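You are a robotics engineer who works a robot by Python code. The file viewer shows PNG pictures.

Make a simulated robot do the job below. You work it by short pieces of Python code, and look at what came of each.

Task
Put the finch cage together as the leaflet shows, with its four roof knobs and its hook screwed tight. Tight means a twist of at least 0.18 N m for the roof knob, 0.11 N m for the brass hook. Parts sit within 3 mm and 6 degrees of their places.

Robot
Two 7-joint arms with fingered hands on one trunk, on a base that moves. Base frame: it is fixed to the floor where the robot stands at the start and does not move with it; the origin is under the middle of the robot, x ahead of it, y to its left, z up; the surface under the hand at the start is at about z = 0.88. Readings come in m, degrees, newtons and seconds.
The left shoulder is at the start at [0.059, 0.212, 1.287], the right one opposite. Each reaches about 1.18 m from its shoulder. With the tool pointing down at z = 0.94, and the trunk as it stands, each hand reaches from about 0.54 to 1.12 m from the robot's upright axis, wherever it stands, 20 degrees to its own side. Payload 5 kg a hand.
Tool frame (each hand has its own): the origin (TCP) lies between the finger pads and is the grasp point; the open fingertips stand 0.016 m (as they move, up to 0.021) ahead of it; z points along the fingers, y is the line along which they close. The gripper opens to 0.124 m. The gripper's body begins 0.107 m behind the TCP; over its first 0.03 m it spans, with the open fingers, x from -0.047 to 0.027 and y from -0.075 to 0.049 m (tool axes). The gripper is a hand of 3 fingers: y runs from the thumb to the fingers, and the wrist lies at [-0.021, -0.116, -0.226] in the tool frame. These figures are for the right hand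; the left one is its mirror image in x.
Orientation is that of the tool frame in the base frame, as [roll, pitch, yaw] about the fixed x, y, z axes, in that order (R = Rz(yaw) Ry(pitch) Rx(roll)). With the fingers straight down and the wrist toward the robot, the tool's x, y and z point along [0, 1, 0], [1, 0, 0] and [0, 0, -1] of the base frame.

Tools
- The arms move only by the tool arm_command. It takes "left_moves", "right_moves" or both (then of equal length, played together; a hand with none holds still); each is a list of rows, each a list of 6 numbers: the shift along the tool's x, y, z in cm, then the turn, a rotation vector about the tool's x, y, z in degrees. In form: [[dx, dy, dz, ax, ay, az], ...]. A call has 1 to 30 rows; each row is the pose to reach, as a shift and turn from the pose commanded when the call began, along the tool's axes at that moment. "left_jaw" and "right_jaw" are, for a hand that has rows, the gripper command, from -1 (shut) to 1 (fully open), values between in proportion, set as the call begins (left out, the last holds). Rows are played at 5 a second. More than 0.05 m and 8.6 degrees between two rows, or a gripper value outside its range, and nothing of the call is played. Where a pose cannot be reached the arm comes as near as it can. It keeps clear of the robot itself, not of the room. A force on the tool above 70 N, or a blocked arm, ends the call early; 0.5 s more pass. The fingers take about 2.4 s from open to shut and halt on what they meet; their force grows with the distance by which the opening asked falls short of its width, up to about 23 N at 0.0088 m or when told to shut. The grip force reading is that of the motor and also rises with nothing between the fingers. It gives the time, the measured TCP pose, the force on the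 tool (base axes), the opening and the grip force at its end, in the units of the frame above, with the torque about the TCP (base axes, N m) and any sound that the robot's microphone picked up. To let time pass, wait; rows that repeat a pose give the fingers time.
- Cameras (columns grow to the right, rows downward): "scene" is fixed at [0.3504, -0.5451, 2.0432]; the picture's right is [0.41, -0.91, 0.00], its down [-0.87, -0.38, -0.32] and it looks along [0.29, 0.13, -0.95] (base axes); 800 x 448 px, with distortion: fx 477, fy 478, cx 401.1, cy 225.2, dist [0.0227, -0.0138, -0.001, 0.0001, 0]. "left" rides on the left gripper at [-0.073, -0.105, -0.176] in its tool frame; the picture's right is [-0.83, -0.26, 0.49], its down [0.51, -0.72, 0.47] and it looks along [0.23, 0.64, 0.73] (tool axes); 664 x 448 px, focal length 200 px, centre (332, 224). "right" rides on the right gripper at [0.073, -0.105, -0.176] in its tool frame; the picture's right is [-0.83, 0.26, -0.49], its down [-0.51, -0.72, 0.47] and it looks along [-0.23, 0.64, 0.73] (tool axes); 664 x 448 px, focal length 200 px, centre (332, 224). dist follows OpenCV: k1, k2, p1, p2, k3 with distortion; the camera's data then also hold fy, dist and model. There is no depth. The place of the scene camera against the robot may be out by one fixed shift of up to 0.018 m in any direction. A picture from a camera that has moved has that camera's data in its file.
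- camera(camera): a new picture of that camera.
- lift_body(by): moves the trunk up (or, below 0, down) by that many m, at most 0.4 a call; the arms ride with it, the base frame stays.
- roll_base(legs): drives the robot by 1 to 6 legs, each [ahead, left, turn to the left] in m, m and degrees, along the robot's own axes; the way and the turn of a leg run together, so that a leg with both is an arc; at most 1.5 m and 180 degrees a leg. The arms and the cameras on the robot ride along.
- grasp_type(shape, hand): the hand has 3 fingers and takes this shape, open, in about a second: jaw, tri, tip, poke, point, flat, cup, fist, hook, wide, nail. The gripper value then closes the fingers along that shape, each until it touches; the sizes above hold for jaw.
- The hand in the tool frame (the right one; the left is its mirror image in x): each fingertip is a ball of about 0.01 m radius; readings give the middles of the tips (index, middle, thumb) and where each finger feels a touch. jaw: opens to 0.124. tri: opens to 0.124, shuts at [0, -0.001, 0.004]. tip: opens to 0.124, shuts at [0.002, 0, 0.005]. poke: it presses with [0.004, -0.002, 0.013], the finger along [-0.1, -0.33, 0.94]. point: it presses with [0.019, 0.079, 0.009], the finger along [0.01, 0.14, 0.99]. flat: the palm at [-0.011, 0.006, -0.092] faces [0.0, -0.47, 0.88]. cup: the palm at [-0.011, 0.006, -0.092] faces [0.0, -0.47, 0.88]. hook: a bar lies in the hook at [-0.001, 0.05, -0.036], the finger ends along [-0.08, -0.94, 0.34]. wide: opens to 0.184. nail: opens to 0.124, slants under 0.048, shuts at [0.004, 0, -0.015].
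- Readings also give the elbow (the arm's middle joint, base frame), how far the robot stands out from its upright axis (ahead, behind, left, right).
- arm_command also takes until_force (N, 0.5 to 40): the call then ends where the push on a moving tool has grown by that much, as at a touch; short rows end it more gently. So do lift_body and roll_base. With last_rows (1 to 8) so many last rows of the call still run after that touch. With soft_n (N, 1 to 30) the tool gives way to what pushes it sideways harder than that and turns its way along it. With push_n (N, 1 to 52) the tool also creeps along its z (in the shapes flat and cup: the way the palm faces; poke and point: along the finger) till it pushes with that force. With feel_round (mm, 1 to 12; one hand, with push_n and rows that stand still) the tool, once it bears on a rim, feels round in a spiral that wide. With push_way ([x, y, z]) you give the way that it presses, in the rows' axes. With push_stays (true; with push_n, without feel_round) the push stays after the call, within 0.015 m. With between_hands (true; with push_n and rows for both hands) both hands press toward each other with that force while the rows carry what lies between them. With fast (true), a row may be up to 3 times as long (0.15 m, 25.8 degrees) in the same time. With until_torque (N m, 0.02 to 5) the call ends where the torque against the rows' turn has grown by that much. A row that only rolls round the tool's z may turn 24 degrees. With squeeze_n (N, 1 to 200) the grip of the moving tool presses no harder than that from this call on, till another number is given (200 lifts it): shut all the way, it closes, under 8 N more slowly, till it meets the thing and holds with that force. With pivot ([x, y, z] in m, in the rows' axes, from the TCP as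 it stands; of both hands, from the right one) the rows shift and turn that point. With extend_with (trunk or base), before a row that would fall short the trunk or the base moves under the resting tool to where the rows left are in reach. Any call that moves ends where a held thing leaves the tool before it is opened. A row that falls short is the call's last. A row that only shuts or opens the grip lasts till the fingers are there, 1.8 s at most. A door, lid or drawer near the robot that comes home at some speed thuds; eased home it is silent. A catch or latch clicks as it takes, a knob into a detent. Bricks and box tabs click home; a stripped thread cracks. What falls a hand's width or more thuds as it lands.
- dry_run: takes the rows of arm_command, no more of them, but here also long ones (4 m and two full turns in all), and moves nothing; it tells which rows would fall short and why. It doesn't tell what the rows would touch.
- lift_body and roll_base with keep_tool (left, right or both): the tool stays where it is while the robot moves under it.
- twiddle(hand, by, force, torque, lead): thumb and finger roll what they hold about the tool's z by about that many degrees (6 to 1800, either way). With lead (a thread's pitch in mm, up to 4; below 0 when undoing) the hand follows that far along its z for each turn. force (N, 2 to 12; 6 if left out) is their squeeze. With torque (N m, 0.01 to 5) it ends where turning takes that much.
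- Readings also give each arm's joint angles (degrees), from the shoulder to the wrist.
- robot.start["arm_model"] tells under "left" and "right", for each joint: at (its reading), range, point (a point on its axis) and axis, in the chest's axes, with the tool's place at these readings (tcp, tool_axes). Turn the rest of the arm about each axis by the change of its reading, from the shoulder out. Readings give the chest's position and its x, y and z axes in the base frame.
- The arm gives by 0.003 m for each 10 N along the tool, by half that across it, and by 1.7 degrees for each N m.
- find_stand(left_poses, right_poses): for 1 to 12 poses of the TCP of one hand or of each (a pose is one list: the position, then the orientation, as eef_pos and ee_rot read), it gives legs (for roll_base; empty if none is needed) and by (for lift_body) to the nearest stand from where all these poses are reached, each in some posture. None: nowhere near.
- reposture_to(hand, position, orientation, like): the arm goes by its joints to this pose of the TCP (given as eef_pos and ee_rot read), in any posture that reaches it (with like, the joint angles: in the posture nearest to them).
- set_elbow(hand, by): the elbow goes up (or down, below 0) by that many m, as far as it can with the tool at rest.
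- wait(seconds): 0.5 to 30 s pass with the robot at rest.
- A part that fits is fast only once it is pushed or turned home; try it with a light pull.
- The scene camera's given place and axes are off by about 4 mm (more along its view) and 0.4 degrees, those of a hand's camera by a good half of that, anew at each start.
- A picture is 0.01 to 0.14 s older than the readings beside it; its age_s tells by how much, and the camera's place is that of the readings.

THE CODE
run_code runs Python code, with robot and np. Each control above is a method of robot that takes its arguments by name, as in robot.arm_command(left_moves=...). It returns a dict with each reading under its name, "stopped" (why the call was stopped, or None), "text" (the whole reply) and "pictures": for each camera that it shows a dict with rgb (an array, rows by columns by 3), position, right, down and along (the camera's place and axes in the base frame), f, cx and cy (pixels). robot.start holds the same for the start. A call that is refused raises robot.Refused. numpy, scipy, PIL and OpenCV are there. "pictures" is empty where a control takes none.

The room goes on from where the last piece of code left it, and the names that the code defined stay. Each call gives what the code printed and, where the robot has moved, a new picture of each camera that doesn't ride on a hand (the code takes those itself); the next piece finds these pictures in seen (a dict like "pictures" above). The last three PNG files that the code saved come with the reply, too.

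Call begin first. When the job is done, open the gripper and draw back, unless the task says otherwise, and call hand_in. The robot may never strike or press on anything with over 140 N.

Request:
begin()

```text
The code runs in /workdir/runs/start0.
time: 0.0
left_eef_pos: [0.849, -0.0461, 1.2082]
left_ee_rot: [-180.0, 0.0, 90.0]
left_wrist_force: [-1.4, -0.8, -0.1]
left_ft_torque: [-0.01, -0.03, 0.0]
left_gripper_width: 0.1237
left_grip_force: 0.0
left_shape: jaw
left_fingertips: [[-0.0092, 0.0711, 0.004], [0.0157, 0.0708, 0.0052], [0.0, -0.0726, 0.0021]]
left_joint angles: [94.0, 7.5, -41.3, 84.8, 28.1, -106.0, 41.7]
left_elbow: [0.5206, 0.2484, 1.1599]
right_eef_pos: [0.4566, -0.508, 1.1599]
right_ee_rot: [180.0, 0.0, 90.0]
right_wrist_force: [-0.7, -0.5, 0.6]
right_ft_torque: [0.01, 0.03, 0.0]
right_gripper_width: 0.1239
right_grip_force: 0.1
right_shape: jaw
right_fingertips: [[0.0093, 0.0714, 0.0039], [-0.0164, 0.0727, 0.0053], [-0.0004, -0.0721, 0.0024]]
right_joint angles: [8.1, 62.4, 49.9, 132.7, 74.3, -97.7, 20.1]
right_elbow: [0.0305, -0.6475, 1.0887]
trunk travel left (down, up): [-0.477, 0.087]
robot x, y, heading: [-0.0015, -0.0013, 0.1]
stands out: [0.944, 0.26, 0.339, 0.735]
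chest position: [0.0413, 0.0008, 1.294]
chest axes: [[0.9225, 0.0, -0.3859], [0.0, 1.0, 0.0], [0.3859, 0.0, 0.9225]]
at 0 s; pictures: scene
```

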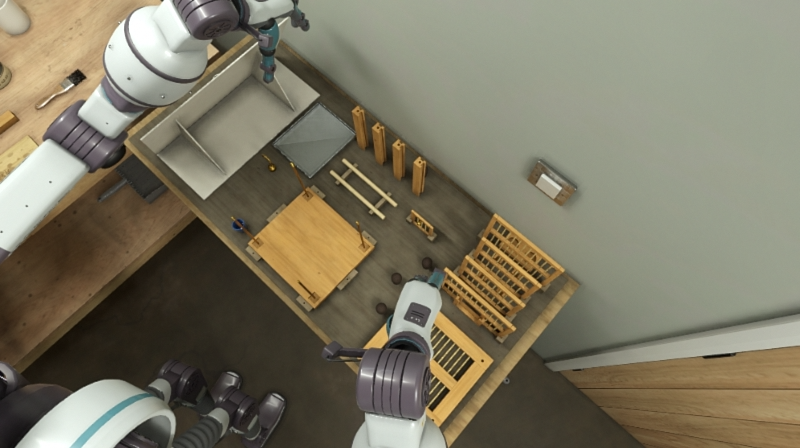

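```python
import numpy as np, cv2, json
from PIL import Image
print(robot.start.keys())
print(robot.start['text'])
print(robot.start['arm_model'])
for c in ['left','right','scene']:
    r=robot.camera(camera=c)
    p=r['pictures'][c]
    print({k:v for k,v in p.items() if k!='rgb'})
    im=Image.fromarray(p['rgb']); im=im.resize((im.width*2,im.height*2),Image.LANCZOS); im.save(f'{c}.png')
```

```text
dict_keys(['stopped', 'text', 'time', 'left_eef_pos', 'left_ee_rot', 'left_wrist_force', 'left_ft_torque', 'left_gripper_width', 'left_grip_force', 'left_shape', 'left_fingertips', 'left_joint angles', 'left_elbow', 'right_eef_pos', 'right_ee_rot', 'right_wrist_force', 'right_ft_torque', 'right_gripper_width', 'right_grip_force', 'right_shape', 'right_fingertips', 'right_joint angles', 'right_elbow', 'trunk travel left (down, up)', 'robot x, y, heading', 'stands out', 'chest position', 'chest axes', 'pictures', 'arm_model'])
time: 0.0
left_eef_pos: [0.849, -0.0461, 1.2082]
left_ee_rot: [-180.0, 0.0, 90.0]
left_wrist_force: [-1.4, -0.8, -0.1]
left_ft_torque: [-0.01, -0.03, 0.0]
left_gripper_width: 0.1237
left_grip_force: 0.0
left_shape: jaw
left_fingertips: [[-0.0092, 0.0711, 0.004], [0.0157, 0.0708, 0.0052], [0.0, -0.0726, 0.0021]]
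left_joint angles: [94.0, 7.5, -41.3, 84.8, 28.1, -106.0, 41.7]
left_elbow: [0.5206, 0.2484, 1.1599]
right_eef_pos: [0.4566, -0.508, 1.1599]
right_ee_rot: [180.0, 0.0, 90.0]
right_wrist_force: [-0.7, -0.5, 0.6]
right_ft_torque: [0.01, 0.03, 0.0]
right_gripper_width: 0.1239
right_grip_force: 0.1
right_shape: jaw
right_fingertips: [[0.0093, 0.0714, 0.0039], [-0.0164, 0.0727, 0.0053], [-0.0004, -0.0721, 0.0024]]
right_joint angles: [8.1, 62.4, 49.9, 132.7, 74.3, -97.7, 20.1]
right_elbow: [0.0305, -0.6475, 1.0887]
trunk travel left (down, up): [-0.477, 0.087]
robot x, y, heading: [-0.0015, -0.0013, 0.1]
stands out: [0.944, 0.26, 0.339, 0.735]
chest position: [0.0413, 0.0008, 1.294]
chest axes: [[0.9225, 0.0, -0.3859], [0.0, 1.0, 0.0], [0.3859, 0.0, 0.9225]]
{'left': {'at': [93.97, 7.54, -41.31, 84.78, 28.13, -105.99, 41.73], 'range': [[-66.0, 170.0], [-23.0, 147.0], [-147.0, 147.0], [2.0, 144.0], [-164.0, 164.0], [-115.0, 115.0], [-172.0, 172.0]], 'point': [[0.02, 0.1279, 0.0], [0.02, 0.2117, 0.0], [0.1619, 0.2306, 0.0099], [0.4943, 0.251, 0.06], [0.5471, 0.1674, 0.1672], [0.5844, -0.0247, 0.3949], [0.6319, -0.0247, 0.3672]], 'axis': [[0.0, -1.0, 0.0], [-0.0693, 0.0, 0.9976], [-0.989, -0.1312, -0.0687], [0.1441, -0.7447, -0.6517], [-0.1242, 0.6397, -0.7585], [-0.3358, -0.7464, -0.5746], [-0.8634, 0.0, 0.5046]], 'slides': [False, False, False, False, False, False, False], 'tcp': [0.7783, -0.046, 0.2316], 'tool_axes': [[-0.0001, 1.0, -0.0001], [0.9226, 0.0001, 0.3858], [0.3858, -0.0001, -0.9226]]}, 'right': {'at': [8.09, 62.41, 49.91, 132.74, 74.31, -97.68, 20.14], 'range': [[-66.0, 170.0], [-23.0, 147.0], [-147.0, 147.0], [2.0, 144.0], [-164.0, 164.0], [-115.0, 115.0], [-172.0, 172.0]], 'point': [[0.02, -0.128, 0.0], [0.02, -0.2117, 0.0], [0.0293, -0.3389, -0.0658], [0.0707,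 -0.6485, -0.192], [0.1356, -0.6322, -0.0625], [0.2419, -0.5298, 0.199], [0.2894, -0.5298, 0.1713]], 'axis': [[0.0, -1.0, 0.0], [-0.99, 0.0, -0.1408], [0.0652, -0.8863, -0.4585], [-0.8377, -0.2983, 0.4574], [0.3539, 0.3413, 0.8708], [0.1738, -0.9388, 0.2973], [0.8634, 0.0001, -0.5045]], 'slides': [False, False, False, False, False, False, False], 'tcp': [0.4357, -0.5084, 0.0357], 'tool_axes': [[-0.0001, 1.0, 0.0], [0.9225, 0.0, 0.3859], [0.3859, 0.0, -0.9225]]}}
{'position': array([ 0.7422, -0.1176,  1.3827]), 'right': array([-0.2624, -0.8303, -0.4918]), 'down': array([-0.7216,  0.5072, -0.4712]), 'along': array([ 0.6407,  0.2312, -0.7321]), 'f': 200.5, 'cx': 332.0, 'cy': 224.0, 'age_s': 0.044}
{'position': array([ 0.3522, -0.4348,  1.3344]), 'right': array([ 0.2596, -0.8302,  0.4933]), 'down': array([-0.7221, -0.5061, -0.4718]), 'along': array([ 0.6413, -0.2337, -0.7309]), 'f': 200.5, 'cx': 332.0, 'cy': 224.0, 'age_s': 0.052}
{'position': array([ 0.3504, -0.5451,  2.0432]), 'right': array([ 0.4059, -0.9139,  0.    ]), 'down': array([-0.8655, -0.3844, -0.3211]), 'along': array([ 0.2935,  0.1303, -0.947 ]), 'f': 477.0, 'cx': 401.1, 'cy': 225.2, 'fy': 478.0, 'dist': array([ 0.0227, -0.0138, -0.001 ,  0.0001,  0.    ]), 'model': 'radial', 'age_s': 0.054}
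at 0 s; pictures: left.png, right.png, scene.png
```

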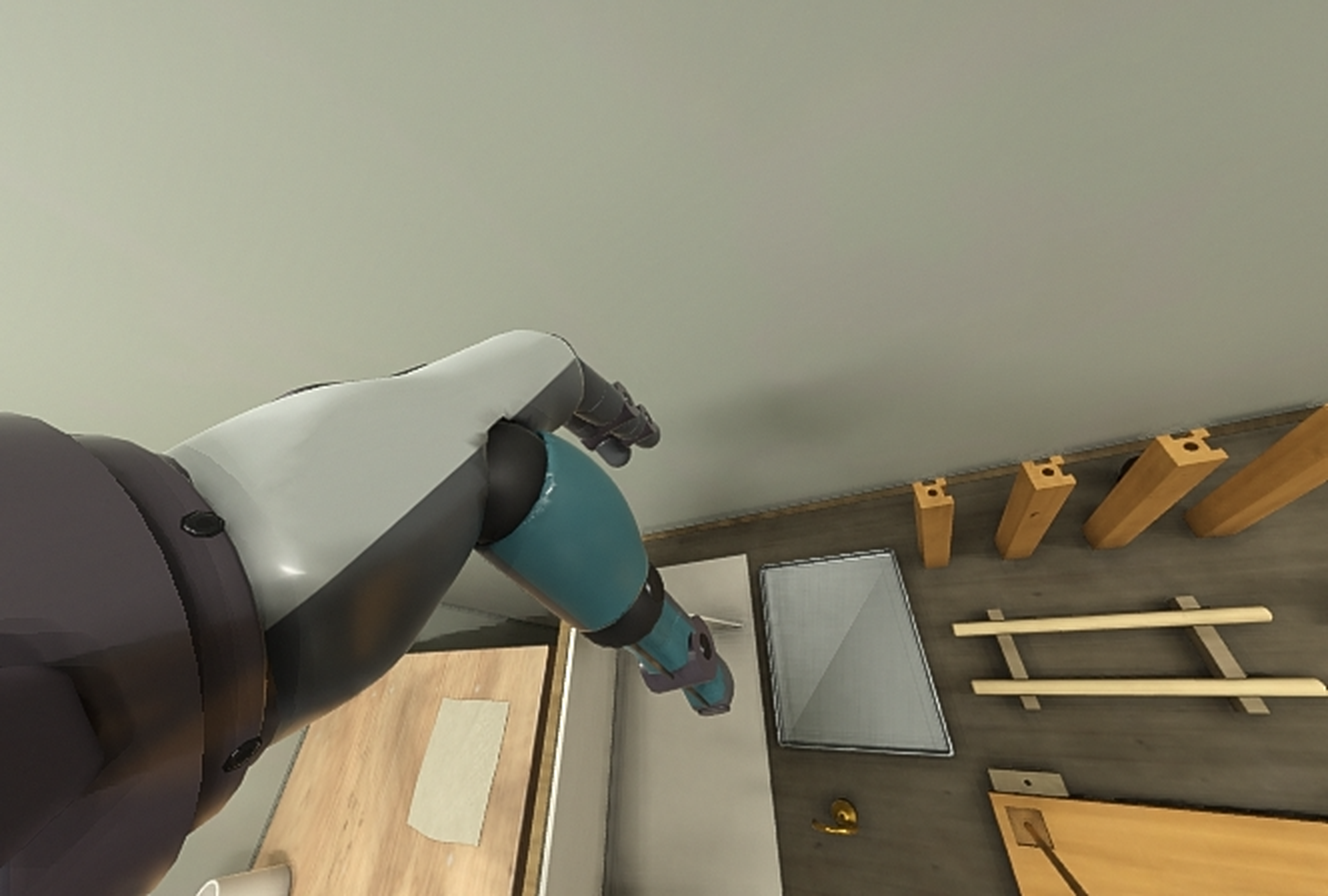

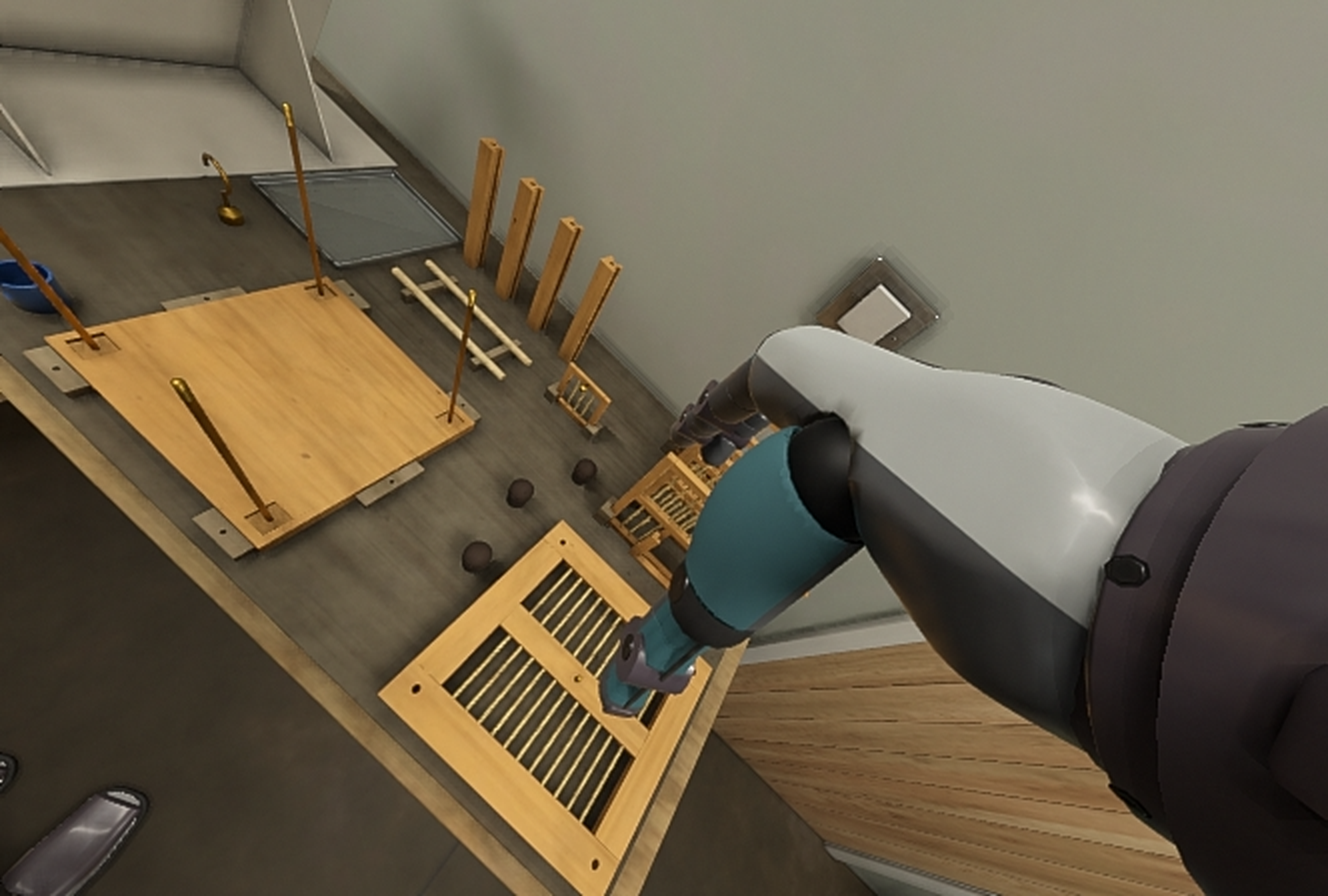

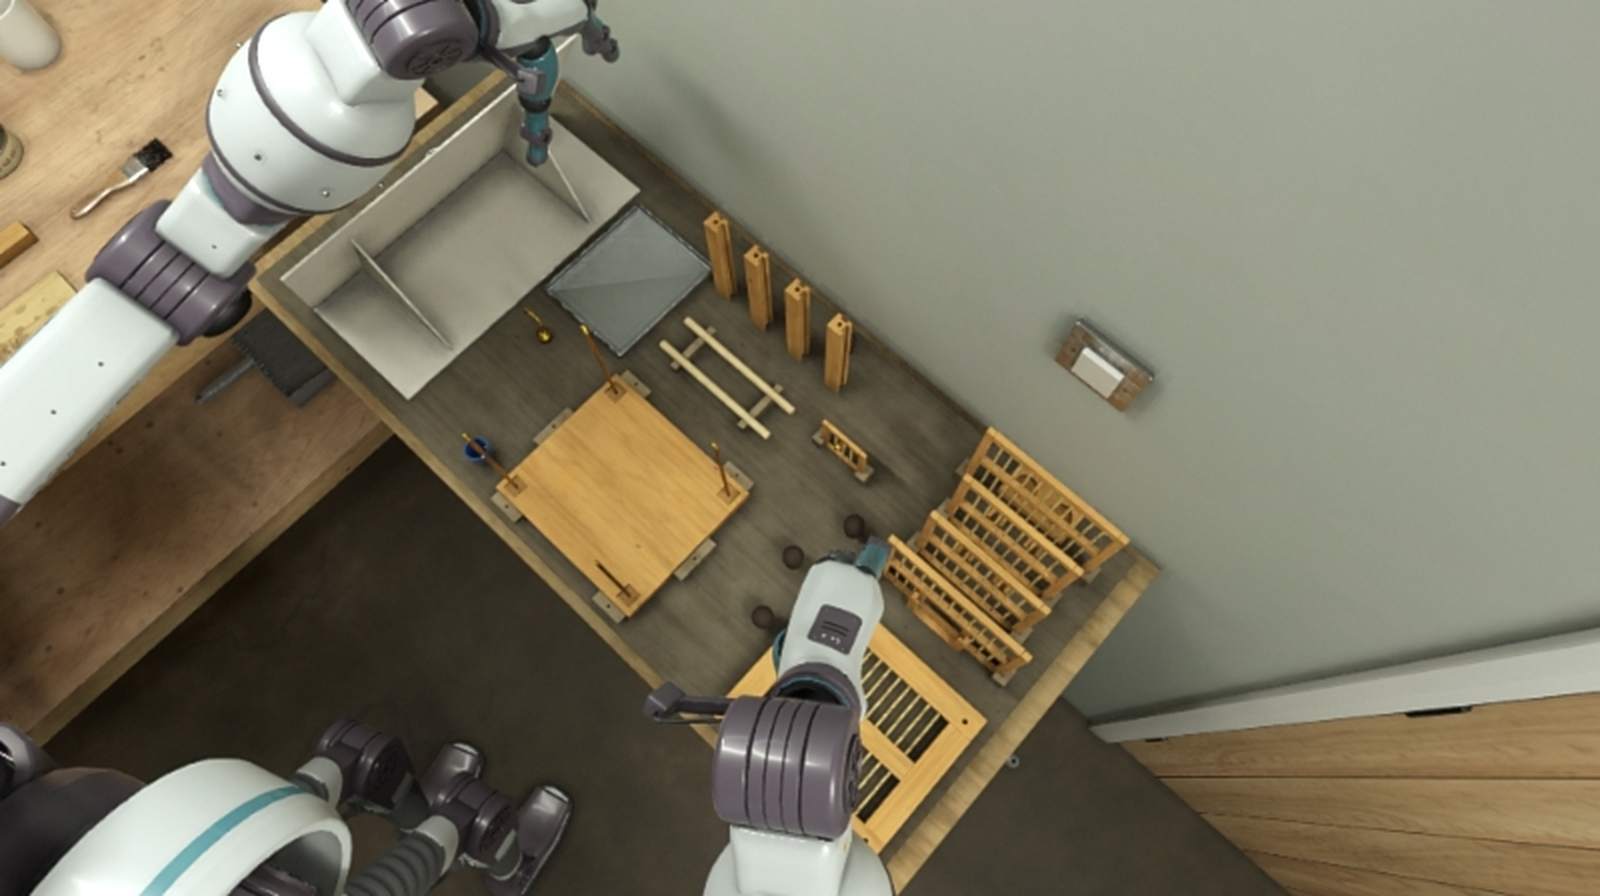

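```python
import time
from scipy.spatial.transform import Rotation as Rot
np.set_printoptions(precision=4,suppress=True,linewidth=160)
def ray(p,u,v):
    f=p['f']; fy=p.get('fy',f)
    if 'dist' in p:
        K=np.array([[f,0,p['cx']],[0,fy,p['cy']],[0,0,1]])
        x,y=cv2.undistortPoints(np.array([[[u,v]]],float),K,np.array(p['dist']))[0,0]
    else:
        x=(u-p['cx'])/f; y=(v-p['cy'])/fy
    d=x*np.array(p['right'])+y*np.array(p['down'])+np.array(p['along'])
    return np.array(p['position'],float),d/np.linalg.norm(d)
def onz(p,u,v,z):
    o,d=ray(p,u,v); return o+d*(z-o[2])/d[2]
def proj(p,X):
    X=np.atleast_2d(np.array(X,float))-np.array(p['position'])
    x=X@np.array(p['right']); y=X@np.array(p['down']); z=X@np.array(p['along'])
    x=x/z;y=y/z
    if 'dist' in p:
        k1,k2,p1,p2,k3=p['dist']; r2=x*x+y*y; s=1+k1*r2+k2*r2*r2+k3*r2**3
        x,y=x*s+2*p1*x*y+p2*(r2+2*x*x), y*s+p1*(r2+2*y*y)+2*p2*x*y
    return np.stack([x*p['f']+p['cx'],y*p.get('fy',p['f'])+p['cy']],1)
def tri(obs):
    A=np.zeros((3,3));b=np.zeros(3);rs=[]
    for p,u,v in obs:
        o,d=ray(p,u,v);M=np.eye(3)-np.outer(d,d);A+=M;b+=M@o;rs.append((o,M))
    X=np.linalg.solve(A,b)
    return X,[round(float(np.linalg.norm(M@(X-o)))*1000,1) for o,M in rs]
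P={}
for c in ['left','right','scene']:
    P[c+'0']=robot.camera(camera=c)['pictures'][c]
s=P['scene0']
for n,(u,v) in dict(tabNL=(250,282),tabFR=(1160,570),tabFL=(545,65),tabN=(715,748),baseFL=(622,375),baseFR=(750,492),baseNR=(632,616),baseNL=(496,488),standN=(408,398),standF=(640,190),tray1=(546,290),tray2=(640,207),tray3=(712,268),tray4=(620,356)).items():
    print(n,onz(s,u/2,v/2,0.88))
print(tri([(s,716/2,220/2),(P['right0'],491/2,143/2),(P['left0'],932/2,490/2)]))
print(tri([(s,840/2,322/2),(P['right0'],610/2,262/2)]))
print(tri([(s,585/2,327/2),(P['right0'],287/2,105/2)]))
print(tri([(s,616/2,391/2),(P['right0'],321/2,291/2),(P['left0'],1028/2,826/2)]))
print(tri([(s,620/2,356/2),(P['right0'],338/2,267/2),(P['left0'],953/2,755/2)]))
```

```text
tabNL [0.6262 0.3988 0.88  ]
tabFR [ 0.7477 -0.8508  0.88  ]
tabFL [1.1059 0.2075 0.88  ]
tabN [ 0.3364 -0.4404  0.88  ]
baseFL [ 0.7101 -0.1248  0.88  ]
baseFR [ 0.6332 -0.3471  0.88  ]
baseNR [ 0.4331 -0.2821  0.88  ]
baseNL [ 0.5073 -0.0507  0.88  ]
standN [0.5675 0.1151 0.88  ]
standF [ 0.9723 -0.0179  0.88  ]
tray1 [0.7795 0.0271 0.88  ]
tray2 [ 0.9477 -0.0305  0.88  ]
tray3 [ 0.902  -0.1645  0.88  ]
tray4 [ 0.7334 -0.1098  0.88  ]
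(array([ 0.8644, -0.1974,  1.0591]), [11.4, 4.4, 8.1])
(array([ 0.8199, -0.3816,  1.0466]), [2.9, 2.9])
(array([ 0.678 , -0.1292,  1.0831]), [6.4, 6.4])
(array([ 0.6679, -0.1346,  0.9068]), [11.3, 4.6, 8.1])
(array([ 0.7161, -0.1144,  0.8985]), [11.2, 4.1, 8.5])
at 0 s; pictures: none, as the robot has not moved
```

```python
S=dict(robot.start)
def upd(r):
    global S
    if 'left_eef_pos' in r: S=r
    return r
def Rm(e): return Rot.from_euler('xyz',e,degrees=True).as_matrix()
def eul(R): return Rot.from_matrix(R).as_euler('xyz',degrees=True)
def Rz(a): return Rot.from_euler('z',a,degrees=True).as_matrix()
def Rx(a): return Rot.from_euler('x',a,degrees=True).as_matrix()
def Ry(a): return Rot.from_euler('y',a,degrees=True).as_matrix()
def pose(h): return np.array(S[h+'_eef_pos'],float),Rm(S[h+'_ee_rot'])
RD=Rm([180,0,90])
def rows_to(h,wps,step=0.03,astep=6.0,start=None):
    p0,R0=pose(h) if start is None else start
    rows=[];pa,Ra=p0,R0
    for pb,Rb in wps:
        pb=np.array(pb,float)
        if Rb is None: Rb=Ra
        rv=Rot.from_matrix(Ra.T@Rb).as_rotvec()
        n=max(1,int(np.ceil(max(np.linalg.norm(pb-pa)/step,np.degrees(np.linalg.norm(rv))/astep)-1e-6)))
        for i in range(1,n+1):
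            t=i/n; p=pa+(pb-pa)*t; R=Ra@Rot.from_rotvec(rv*t).as_matrix()
            rows.append([float(x) for x in list(R0.T@(p-p0)*100)+list(np.degrees(Rot.from_matrix(R0.T@R).as_rotvec()))])
        pa,Ra=pb,Rb
    return rows
def dry(h,wps,**k):
    rows=rows_to(h,wps,step=0.1,astep=20)
    r=robot.dry_run(**{h+'_moves':rows},**k); return r
r=robot.camera(camera='left'); print(r.keys())
# stand height
b=onz(s,318/2,312/2,0.885); print(b)
for z in [1.0,1.05,1.1,1.15,1.2]: print(z,onz(s,283/2,278/2,z))
print(dry('left',[([0.8,0.2,1.3],RD),([0.8,0.5,1.25],Rz(-70)@RD)])['text'])
```

```text
dict_keys(['stopped', 'text', 'taken', 'pictures'])
[0.6242 0.2866 0.885 ]
1.0 [0.6187 0.2681 1.    ]
1.05 [0.6058 0.2291 1.05  ]
1.1 [0.593  0.1901 1.1   ]
1.15 [0.5801 0.1512 1.15  ]
1.2 [0.5673 0.1122 1.2   ]
every row is in reach
left fingertips at the last pose, as now bent (base frame): [[0.815, 0.43, 1.246], [0.838, 0.439, 1.245], [0.774, 0.568, 1.248]]
at 0 s; pictures: scene
```

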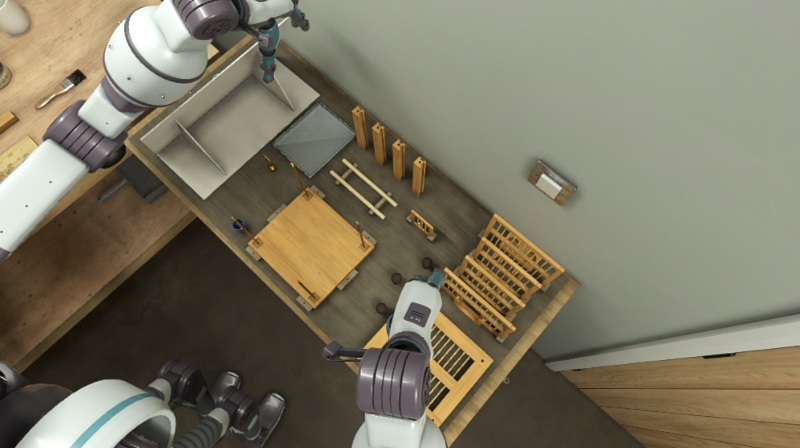

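```python
def brief(r,h):
    print(f"t={r['time']} stop={r['stopped']} pos={r[h+'_eef_pos']} rot={r[h+'_ee_rot']} F={r[h+'_wrist_force']} T={r[h+'_ft_torque']} w={r[h+'_gripper_width']} gf={r[h+'_grip_force']}")
    ex=[l for l in r['text'].split('\n') if not any(l.startswith(k) for k in ['time:','left_eef','left_ee_','left_wrist','left_ft','left_grip','left_shape','left_fingertips:','left_joint','left_elbow','right_eef','right_ee_','right_wrist','right_ft','right_grip','right_shape','right_fingertips:','right_joint','right_elbow','trunk travel','robot x','stands out','chest'])]
    for l in ex:
        if l.strip(): print('   >',l)
def go(h,wps,step=0.03,astep=6.0,jaw=None,hold=0,quiet=False,**k):
    rows=rows_to(h,wps,step,astep)
    rows+= [rows[-1]]*hold
    assert len(rows)<=30,len(rows)
    a={h+'_moves':rows}
    if jaw is not None: a[h+'_jaw']=float(jaw)
    r=upd(robot.arm_command(**a,**k))
    if not quiet or r['stopped']: brief(r,h)
    return r
def snap(c,name=None,scale=2,crop=None,save=True):
    p=robot.camera(camera=c)['pictures'][c]
    if name: P[name]=p
    if save: show(p,name or c,scale,crop)
    return p
def show(p,name,scale=2,crop=None):
    im=Image.fromarray(p['rgb'])
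    if crop: im=im.crop(crop)
    im=im.resize((int(im.width*scale),int(im.height*scale)),Image.BICUBIC); im.save(f'{name}.png')
go('left',[([0.82,-0.03,1.3],RD),([0.78,0.2,1.3],Rz(-20)@RD),([0.78,0.42,1.3],Rz(-60)@RD)])
snap('left','L1')
```

```text
t=4.5 stop=None pos=[0.7768, 0.4199, 1.2984] rot=[179.8, 0.1, 29.9] F=[0.3, 0.5, 0.4] T=[-0.01, -0.01, 0.0] w=0.1237 gf=0.0
   > left joints allow a turn about the tool's z of: [50.0, -200.0]
at 5 s; pictures: scene, L1.png
```

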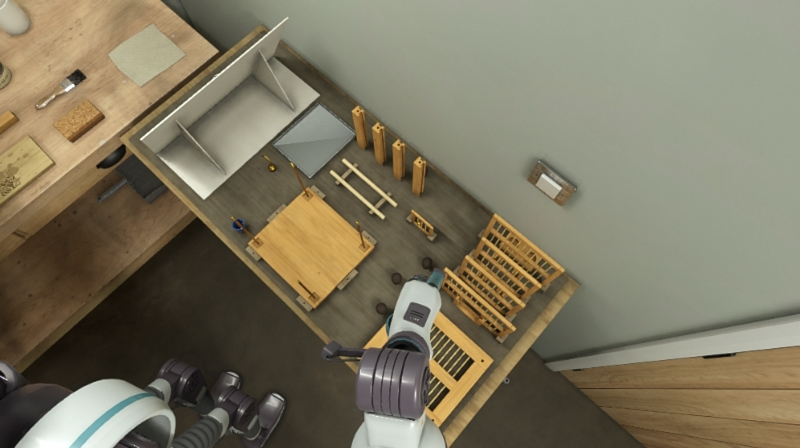

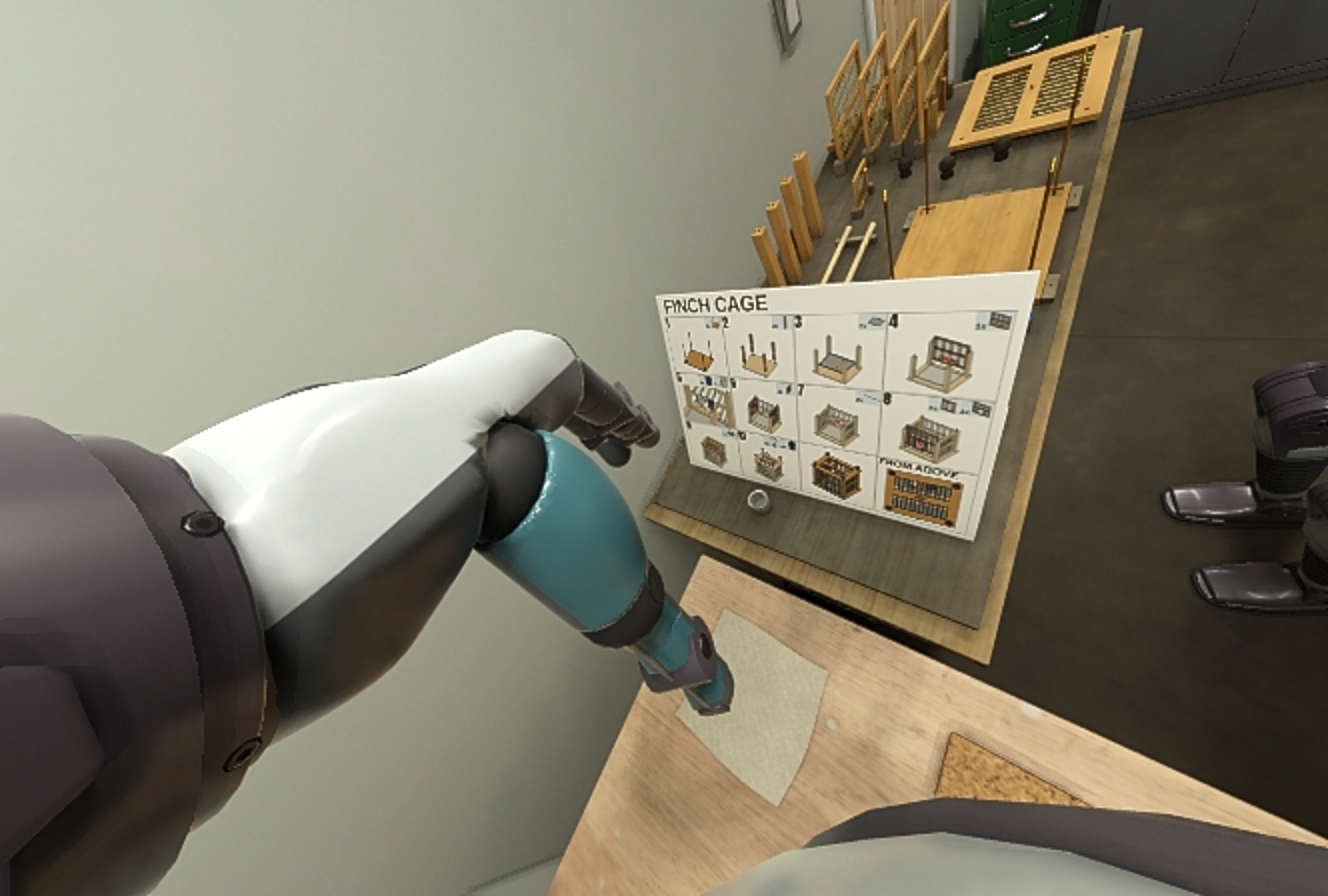

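```python
L=P['L1']; s=snap('scene','scene1',save=False)
TL,e=tri([(L,657/2,295/2),(s,288,17)]);print(TL,e)
TR,e=tri([(L,1039/2,270/2),(s,141,139)]);print(TR,e)
BR=onz(L,974/2,541/2,0.885);BL=onz(L,690/2,463/2,0.885);print(BL,BR)
print('cup',onz(L,758/2,505/2,0.89))
print('bench corner',tri([(L,702/2,555/2),(s,220,51)]))
print('table corner',tri([(L,990/2,664/2),(s,124,141)]))
show(L,'L1c',4,(310,120,540,290))
```

```text
[0.9692 0.0132 1.157 ] [7.5, 7.5]
[0.5697 0.1472 1.1593] [8.0, 8.0]
[1.0161 0.1548 0.885 ] [0.6048 0.2881 0.885 ]
cup [0.8749 0.2421 0.89  ]
bench corner (array([0.9814, 0.3207, 0.8688]), [9.0, 9.0])
table corner (array([0.6172, 0.4161, 0.8674]), [11.8, 11.8])
at 5 s; pictures: L1c.png
```

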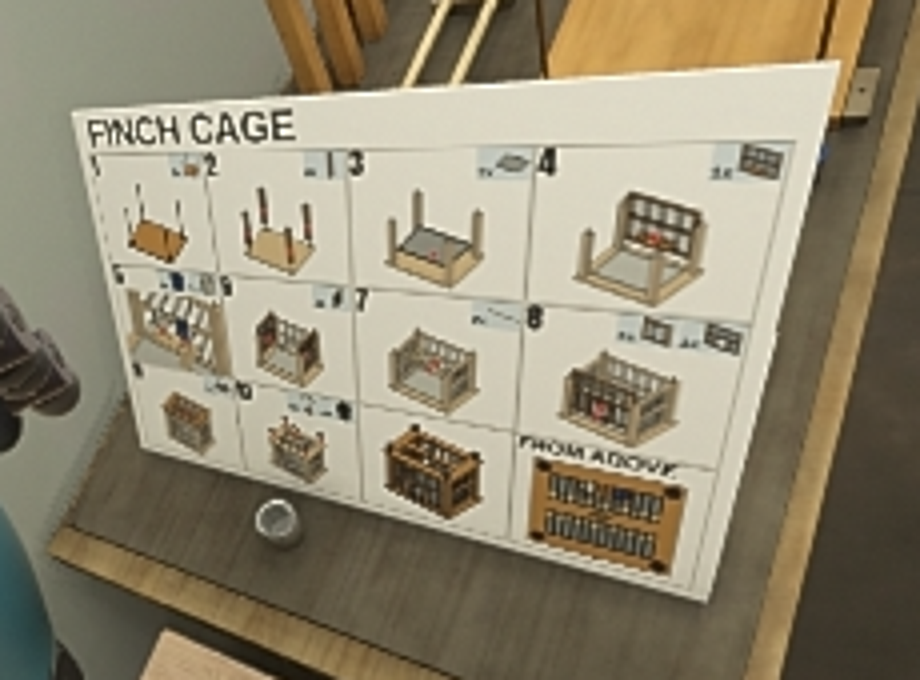

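```python
# camera mounts (from given data)
CAM={}
for h in ['left','right']:
    p=robot.camera(camera=h)['pictures'][h]; t,R=pose(h)
    CAM[h]=(R.T@(p['position']-t), R.T@np.stack([p['right'],p['down'],p['along']],1))
    print(CAM[h])
def campose(h,t,R):
    c,M=CAM[h]; W=R@M
    return dict(position=t+R@c,right=W[:,0],down=W[:,1],along=W[:,2],f=200.5,cx=332.,cy=224.)
TH=-18.2
ex=Rz(TH)@[1,0,0]; ey=Rz(TH)@[0,1,0]; ez=np.array([0,0,1.])
TLc=onz(L,657/2,295/2,1.158);TRc=onz(L,1039/2,270/2,1.158);print(TLc,TRc)
lu=(BR-BL)/np.linalg.norm(BR-BL); lv=(BL+BR)/2-(TLc+TRc)/2; lv-=lu*(lv@lu); LH=np.linalg.norm(lv); lv/=LH; LW=np.linalg.norm(BR-BL)
ln=np.cross(lv,lu); print(lu,lv,ln,LW,LH)
LO=BL-lv*LH
handpoly=np.array([(0,205),(85,222),(150,192),(265,163),(335,205),(335,240),(372,335),(365,362),(290,320),(240,280),(130,375),(85,448),(0,448)],np.float32)
hp=np.array([[x,y,z] for x in(-0.035,0.04) for y in(-0.085,0.092) for z in(-0.12,0.018)])
def best_view(u0,u1,v0,v1,N=40000,seed=0):
    rng=np.random.default_rng(seed)
    C=np.array([LO+lu*u+lv*v for u in(u0,(u0+u1)/2,u1) for v in(v0,(v0+v1)/2,v1)]);c=C[4]
    best=(0,None)
    x=None
    for i in range(N):
        if x is None or i<N//3: y=np.r_[rng.uniform(-70,-10),rng.uniform(-25,25,2),c+ln*0.2+rng.normal(0,0.08,3)]
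        else: y=x+rng.normal(0,1,6)*[3,3,3,.008,.008,.008]*rng.uniform(0.1,1)
        if not(-70<y[0]<-10) or abs(y[1])>25 or abs(y[2])>25: continue
        R=Rz(y[0])@Rx(y[1])@Ry(y[2])@RD; t=y[3:]-R@CAM['left'][0]
        H=hp@R.T+t
        if ((H-LO)@ln).min()<0.035 or H[:,2].min()<0.96 or (H@ex).max()>0.92 or (y[3:]-LO)@ln<0.08: continue
        cp=campose('left',t,R)
        if ((C-cp['position'])@cp['along']).min()<0.03: continue
        uv=proj(cp,C)
        if uv[:,0].max()>660 or uv[:,1].min()<4 or uv[:,1].max()>420 or uv[:,0].min()<250: continue
        if any(cv2.pointPolygonTest(handpoly,(float(a),float(b)),True)>-5 for a,b in uv): continue
        sc=1e9
        for q in C[[0,2,6,8]]:
            w=proj(cp,[q,q+lu*1e-3,q+lv*1e-3]); sc=min(sc,np.linalg.svd(w[1:]-w[0])[1][1])
        if sc>best[0]: best=(sc,(t,R),y); x=y
    return best
VW={}
for j in range(3):
  for i in range(4):
    VW[i,j]=best_view(0.015+i*0.1,0.015+(i+1)*0.1,0.04+j*0.087,0.04+(j+1)*0.087,N=6000)
    print(i,j,round(VW[i,j][0],2),VW[i,j][1][0],VW[i,j][2][:3])
```

```text
(array([-0.0717, -0.1043, -0.1763]), array([[-0.8307,  0.5069,  0.2301],
       [-0.2621, -0.7208,  0.6416],
       [ 0.4911,  0.4727,  0.7316]]))
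(array([ 0.0732, -0.1045, -0.1745]), array([[-0.8301, -0.5062, -0.234 ],
       [ 0.2595, -0.722 ,  0.6415],
       [-0.4936,  0.4717,  0.7307]]))
[0.9581 0.0206 1.158 ] [0.5617 0.1483 1.158 ]
[-0.9512  0.3085  0.    ] [ 0.1454  0.4483 -0.882 ] [0.2721 0.8389 0.4713] 0.4323407783727543 0.3095378913636834
0 0 0.74 [0.9295 0.2956 1.0207] [-13.6497 -16.6088  20.2577]
1 0 0.95 [0.9046 0.266  1.0218] [-38.0058 -10.6125  24.6974]
2 0 1.01 [0.8889 0.2272 1.045 ] [-56.529   -1.6515 -21.1458]
3 0 1.01 [0.7938 0.2581 1.045 ] [-56.529   -1.6515 -21.1458]
0 1 0.72 [0.9886 0.3753 1.0699] [-26.7693  13.9101   2.0392]
1 1 0.88 [0.9528 0.3278 1.0014] [-45.1984   5.3706  12.4521]
2 1 0.9 [0.9064 0.2957 0.9813] [-59.6515   0.843   -1.7424]
3 1 0.9 [0.8112 0.3265 0.9813] [-59.6515   0.843   -1.7424]
0 2 0.73 [1.0052 0.4309 1.0447] [-27.6905  21.0039  -9.5488]
1 2 0.77 [0.9373 0.4291 1.0006] [-31.9795  16.3876  -9.0448]
2 2 0.79 [0.9364 0.2423 1.0146] [-69.6933  -3.8022 -24.829 ]
3 2 0.76 [0.9056 0.4023 1.0037] [-69.8187  10.4747 -13.0345]
at 5 s; pictures: none, as the robot has not moved
```

```python
from scipy.optimize import differential_evolution
mask=np.zeros((448,664),np.uint8); cv2.fillPoly(mask,[handpoly.astype(np.int32)],1)
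dt=cv2.distanceTransform(mask,cv2.DIST_L2,3)
hp=np.array([[x,y,z] for x in(-0.028,0.032) for y in(-0.085,0.088) for z in(-0.12,0.016)])
def best_view(u0,u1,v0,v1,seed=0):
    C=np.array([LO+lu*u+lv*v for u in(u0,(u0+u1)/2,u1) for v in(v0,(v0+v1)/2,v1)]);c=C[4]
    Q=np.concatenate([C,C+lu*1e-3,C+lv*1e-3])
    c0,M0=CAM['left']
    def cost(Y):
        Y=Y.T; n=len(Y)
        R=Rot.from_euler('ZXY',Y[:,:3],degrees=True).as_matrix()@RD
        cam=c+Y[:,3:]; t=cam-R@c0
        H=np.einsum('nij,kj->nki',R,hp)+t[:,None]
        pen=np.maximum(0,0.03-((H-LO)@ln).min(1))+np.maximum(0,0.94-H[:,:,2].min(1))+np.maximum(0,(H@ex).max(1)-0.935)+np.maximum(0,0.075-(cam-LO)@ln)+np.maximum(0,cam@ex-0.9)
        X=np.einsum('nki,nij->nkj',Q[None]-cam[:,None],R@M0)
        pen+=np.maximum(0,0.03-X[:,:,2].min(1))
        uv=X[:,:,:2]/np.maximum(X[:,:,2:],0.01)*200.5+[332,224]
        a=uv[:,:9]
        pen+=1e-3*(np.maximum(0,a[:,:,0].max(1)-660)+np.maximum(0,4-a[:,:,1].min(1))+np.maximum(0,a[:,:,1].max(1)-440)+np.maximum(0,200-a[:,:,0].min(1)))
        ii=np.clip(a[:,:,1],0,447).astype(int);jj=np.clip(a[:,:,0],0,663).astype(int)
        pen+=1e-3*dt[ii,jj].max(1)
        J=np.stack([uv[:,9:18]-a,uv[:,18:]-a],-1)
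        sv=np.linalg.svd(J,compute_uv=False)[:,:,1]
        return -np.minimum(sv.mean(1),3)+pen*300
    r=differential_evolution(cost,[(-70,0),(-30,30),(-30,30),(-0.25,0.25),(-0.1,0.35),(-0.1,0.35)],vectorized=True,updating='deferred',seed=seed,maxiter=250,popsize=25,tol=1e-4,polish=False)
    y=r.x; R=Rot.from_euler('ZXY',y[:3],degrees=True).as_matrix()@RD
    return -r.fun,(c+y[3:]-R@c0,R),y
for j in range(3):
  for i in range(4):
    VW[i,j]=best_view(0.015+i*0.1,0.015+(i+1)*0.1,0.04+j*0.087,0.04+(j+1)*0.087)
    print(i,j,round(VW[i,j][0],2),VW[i,j][1][0],VW[i,j][2][:3])
```

```text
0 0 1.5 [0.9421 0.205  1.0075] [-2.8499  0.8735  5.83  ]
1 0 1.85 [0.9517 0.1818 1.0678] [-27.3567  12.6611 -29.0855]
2 0 1.78 [0.8015 0.2514 1.0142] [-31.333   14.5622   9.3832]
3 0 2.02 [0.7728 0.2131 1.0707] [-35.085   13.7179 -29.8754]
0 1 1.47 [0.9769 0.2678 0.9645] [-11.6839  12.6226  -1.558 ]
1 1 1.87 [0.9664 0.2236 1.0032] [-26.7719  16.5817 -29.8935]
2 1 1.99 [0.881  0.2247 0.9995] [-35.5487  17.8604 -27.4325]
3 1 1.99 [0.7857 0.2552 0.9986] [-36.0266  18.0877 -26.7001]
0 2 1.37 [0.9995 0.336  0.9679] [-19.5194  29.892    0.0275]
1 2 1.42 [0.9821 0.2984 0.9857] [-42.0576  29.9716 -14.2106]
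2 2 1.42 [0.8884 0.3271 0.9838] [-43.2555  29.9697 -12.7272]
3 2 1.42 [0.8049 0.3357 0.9784] [-51.4017  29.969   -8.1394]
at 5 s; pictures: none, as the robot has not moved
```

```python
t,R=VW[2,0][1]
print('wrist',t+R@[0.021,-0.116,-0.226],(t+R@[0.021,-0.116,-0.226]-LO)@ln, S['left_elbow'])
wps=[([0.80,0.34,1.15],R),(t+ln*0.03,R)]
print(dry('left',wps)['text'])
r=go('left',wps[:1]); print(r['left_elbow'])
r=go('left',wps[1:],step=0.02); print(r['left_elbow'])
def rectify(p,name,u0=0,u1=0.435,v0=0,v1=0.315,ppm=3):
    U,V=np.meshgrid(np.arange(u0,u1,1e-3/ppm),np.arange(v0,v1,1e-3/ppm))
    X=LO+U.reshape(-1,1)*lu+V.reshape(-1,1)*lv
    uv=proj(p,X).astype(np.float32); uv[((X-p['position'])@p['along'])<0.01]=-10
    im=cv2.remap(p['rgb'],uv[:,0].reshape(U.shape),uv[:,1].reshape(U.shape),cv2.INTER_CUBIC)
    if name: Image.fromarray(im).save(name+'.png')
    return im
p=snap('left','L2'); rectify(p,'rect');
```

```text
wrist [0.7142 0.2571 1.2536] 0.17747138234328363 [0.3928, 0.5536, 1.2439]
every row is in reach
left fingertips at the last pose, as now bent (base frame): [[0.869, 0.238, 1.012], [0.881, 0.259, 1.017], [0.75, 0.313, 1.039]]
t=6.2 stop=None pos=[0.8018, 0.3396, 1.1497] rot=[-170.5, -14.7, 58.6] F=[0.1, -0.9, 0.0] T=[-0.01, -0.01, 0.03] w=0.1237 gf=0.0
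   > left joints allow a turn about the tool's z of: [160.0, -170.0]
[0.3837, 0.5535, 1.1847]
t=8.1 stop=None pos=[0.8103, 0.2773, 1.0289] rot=[-170.4, -14.7, 58.9] F=[0.7, 0.2, 0.1] T=[0.0, -0.04, 0.01] w=0.1237 gf=0.0
   > left joints allow a turn about the tool's z of: [170.0, -170.0]
[0.3849, 0.5266, 1.1273]
at 8 s; pictures: scene, L2.png, rect.png
```

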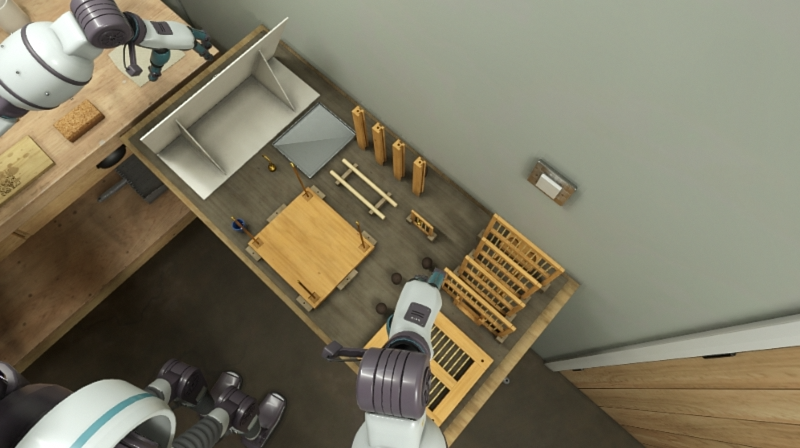

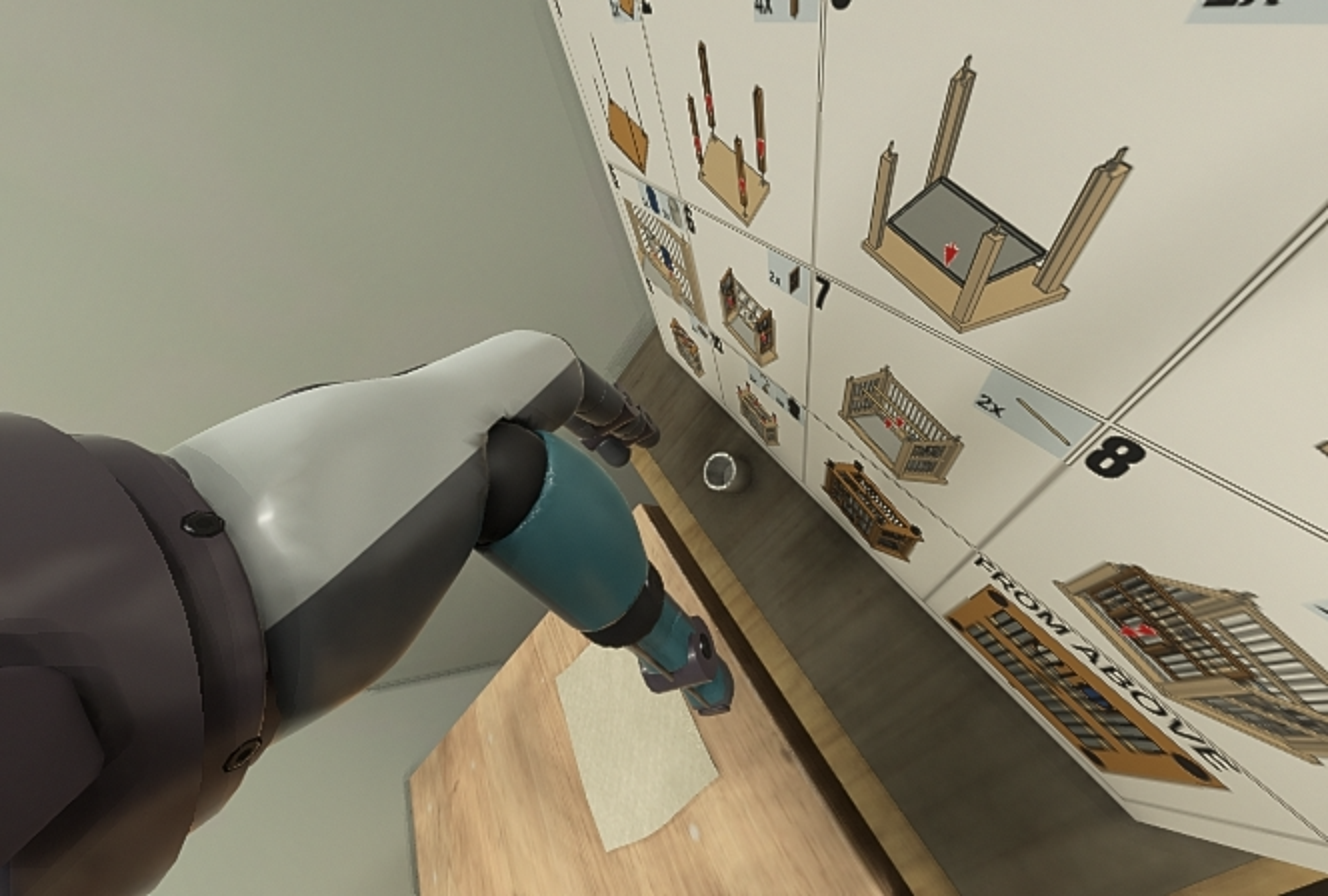

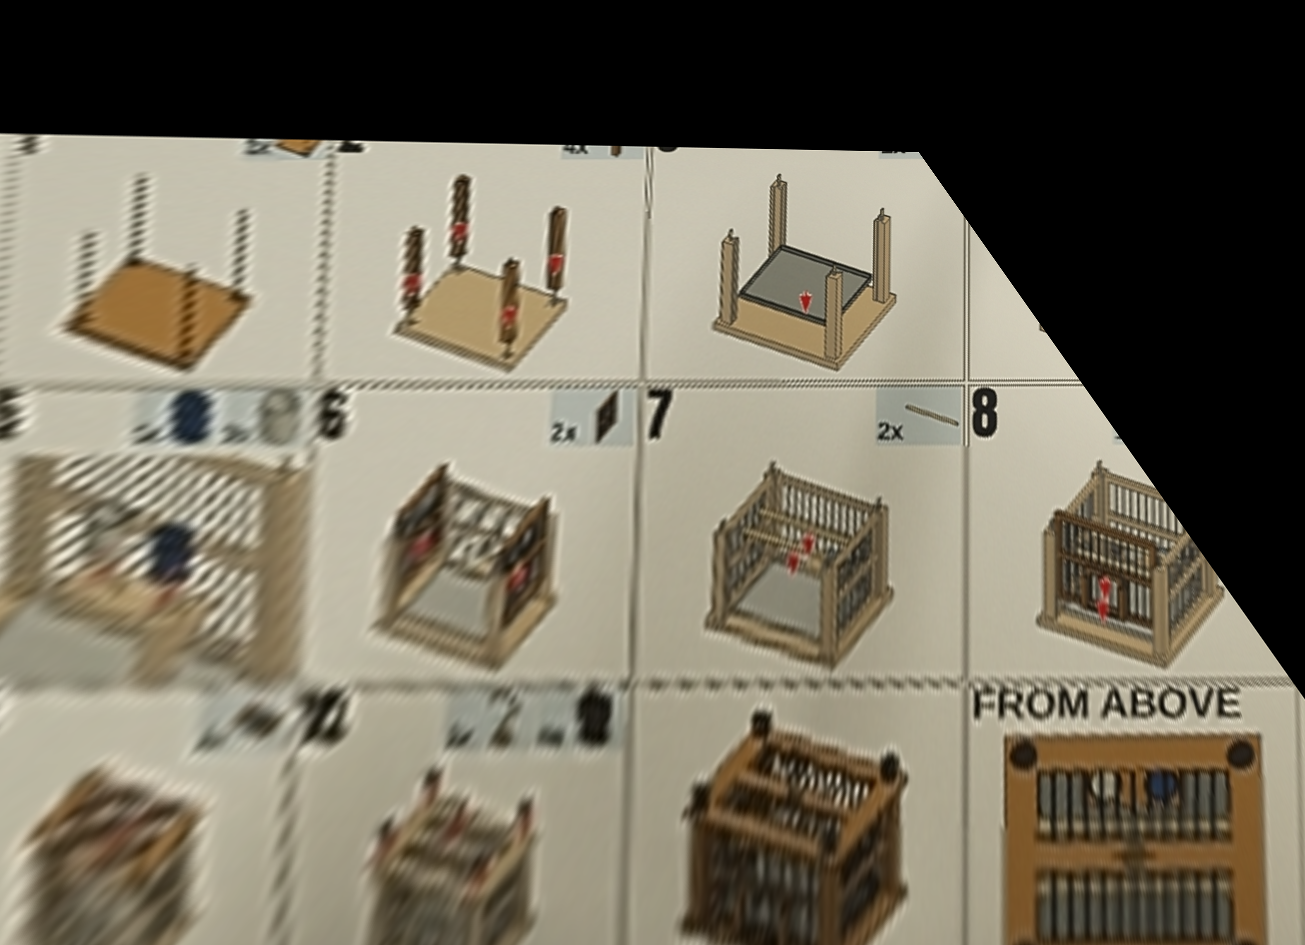

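```python
A,B=P['L1'],P['L2']
pts=[]
for a,b in [((884,393),(1108,420)),((974,541),(1137,821)),((690,463),(667,353)),((797,384),(813,266)),((878,455),(975,549)),((758,499),(719,471))]:
    X,e=tri([(A,a[0]/2,a[1]/2),(B,b[0]/2,b[1]/2)]); print(X,e,'uvn',(X-LO)@lu,(X-LO)@lv,(X-LO)@ln); pts.append(X)
```

```text
[0.6826 0.1738 1.0528] [1.1, 1.1] uvn 0.3231027045766972 0.12158325802895352 0.004339222697354402
[0.6072 0.294  0.9025] [0.7, 0.7] uvn 0.43182334232866587 0.2970259186747226 0.013806815817917274
[1.0028 0.1673 0.9022] [3.4, 3.4] uvn 0.016507669270476092 0.29809081991676334 0.015014440164298381
[0.7773 0.1453 1.0582] [0.3, 0.3] uvn 0.22422934003384498 0.11780253374997612 0.008688656068985806
[0.696  0.2171 0.9871] [0.8, 0.8] uvn 0.3236393937915085 0.20090809596987022 0.013290281908249938
[0.8618 0.2476 0.9274] [0.4, 0.4] uvn 0.17540532751504548 0.29132252114075535 0.055923561359247205
at 8 s; pictures: none, as the robot has not moved
```

```python
LO=LO+ln*0.011
import inspect
def panel(i,j): return (0.015+i*0.103,0.015+(i+1)*0.103,0.033+j*0.085,0.033+(j+1)*0.085)
hp=np.array([[x,y,z] for x in(-0.028,0.032) for y in(-0.085,0.088) for z in(-0.12,0.025)])
for j in range(3):
  for i in range(4):
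    VW[i,j]=best_view(*panel(i,j))
    t,R=VW[i,j][1]; w=t+R@[0.021,-0.116,-0.226]
    print(i,j,round(VW[i,j][0],2),t,VW[i,j][2][:3],'wrist',w,round((w-LO)@ln,3),'cam',round((t+R@CAM['left'][0]-LO)@ln,3))
```

```text
0 0 1.58 [0.9139 0.2141 1.0138] [-0.1425 -8.3054 28.4852] wrist [0.9199 0.2716 1.262 ] 0.239 cam 0.135
1 0 1.86 [0.943  0.18   1.0556] [-30.6277   9.8444 -21.977 ] wrist [0.7738 0.2712 1.2229] 0.18 cam 0.075
2 0 2.0 [0.8617 0.1937 1.0856] [-34.9111  14.8147 -29.9737] wrist [0.6782 0.3036 1.2242] 0.182 cam 0.077
3 0 2.0 [0.7638 0.2249 1.0859] [-34.7778  15.4214 -29.7733] wrist [0.5794 0.3327 1.2251] 0.18 cam 0.075
0 1 1.49 [0.9783 0.2707 0.9742] [-12.8276  12.1412  -1.1623] wrist [0.8548 0.2716 1.1972] 0.19 cam 0.089
1 1 1.87 [0.9629 0.2285 1.0145] [-27.1944  15.8996 -29.9642] wrist [0.7651 0.3104 1.1529] 0.178 cam 0.075
2 1 2.0 [0.874  0.2325 1.0115] [-34.4799  15.4799 -29.7535] wrist [0.689  0.3392 1.1507] 0.18 cam 0.076
3 1 2.01 [0.7762 0.2632 1.0107] [-34.6506  15.2063 -29.8701] wrist [0.5918 0.3713 1.1496] 0.18 cam 0.075
0 2 1.4 [1.001  0.3367 0.9758] [-19.7872  29.9043   0.0373] wrist [0.86   0.287  1.1822] 0.197 cam 0.106
1 2 1.46 [0.9802 0.2943 0.9923] [-43.0983  29.9446 -13.4382] wrist [0.8062 0.3502 1.1699] 0.23 cam 0.135
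2 2 1.46 [0.8814 0.328  0.9928] [-42.4359  29.8136 -14.0031] wrist [0.7061 0.3841 1.1692] 0.231 cam 0.136
3 2 1.46 [0.7834 0.3597 0.9928] [-42.4359  29.8136 -14.0031] wrist [0.6081 0.4159 1.1692] 0.231 cam 0.136
at 8 s; pictures: none, as the robot has not moved
```

```python
def visit(i,j,off=0.005):
    t,R=VW[i,j][1]; t0,R0=pose('left')
    wps=[(t0+ln*0.03,R0),(t+ln*0.04,R),(t+ln*off,R)]
    d=dry('left',wps)['text']
    if 'every row' not in d: print(d); return
    r=go('left',wps[:2],quiet=True); r=go('left',wps[2:],step=0.015,quiet=True); print(i,j,r['left_eef_pos'],r['left_elbow'],r['left_wrist_force'])
    p=snap('left',f'leaf{i}{j}',save=False)
    u0,u1,v0,v1=panel(i,j)
    rectify(p,f'leaf{i}{j}',u0-0.012,u1+0.012,v0-0.012,v1+0.012,ppm=8)
visit(3,0);visit(3,1);visit(2,1)
```

```text
3 0 [0.7657, 0.2281, 1.0878] [0.2547, 0.6026, 1.0874] [-0.2, -0.1, 0.0]
3 1 [0.7782, 0.267, 1.0148] [0.2265, 0.6113, 1.0798] [-0.3, 0.0, -0.3]
2 1 [0.8753, 0.2359, 1.0132] [0.3141, 0.5493, 1.0559] [0.0, 0.3, 0.0]
at 16 s; pictures: scene, leaf30.png, leaf31.png, leaf21.png
```

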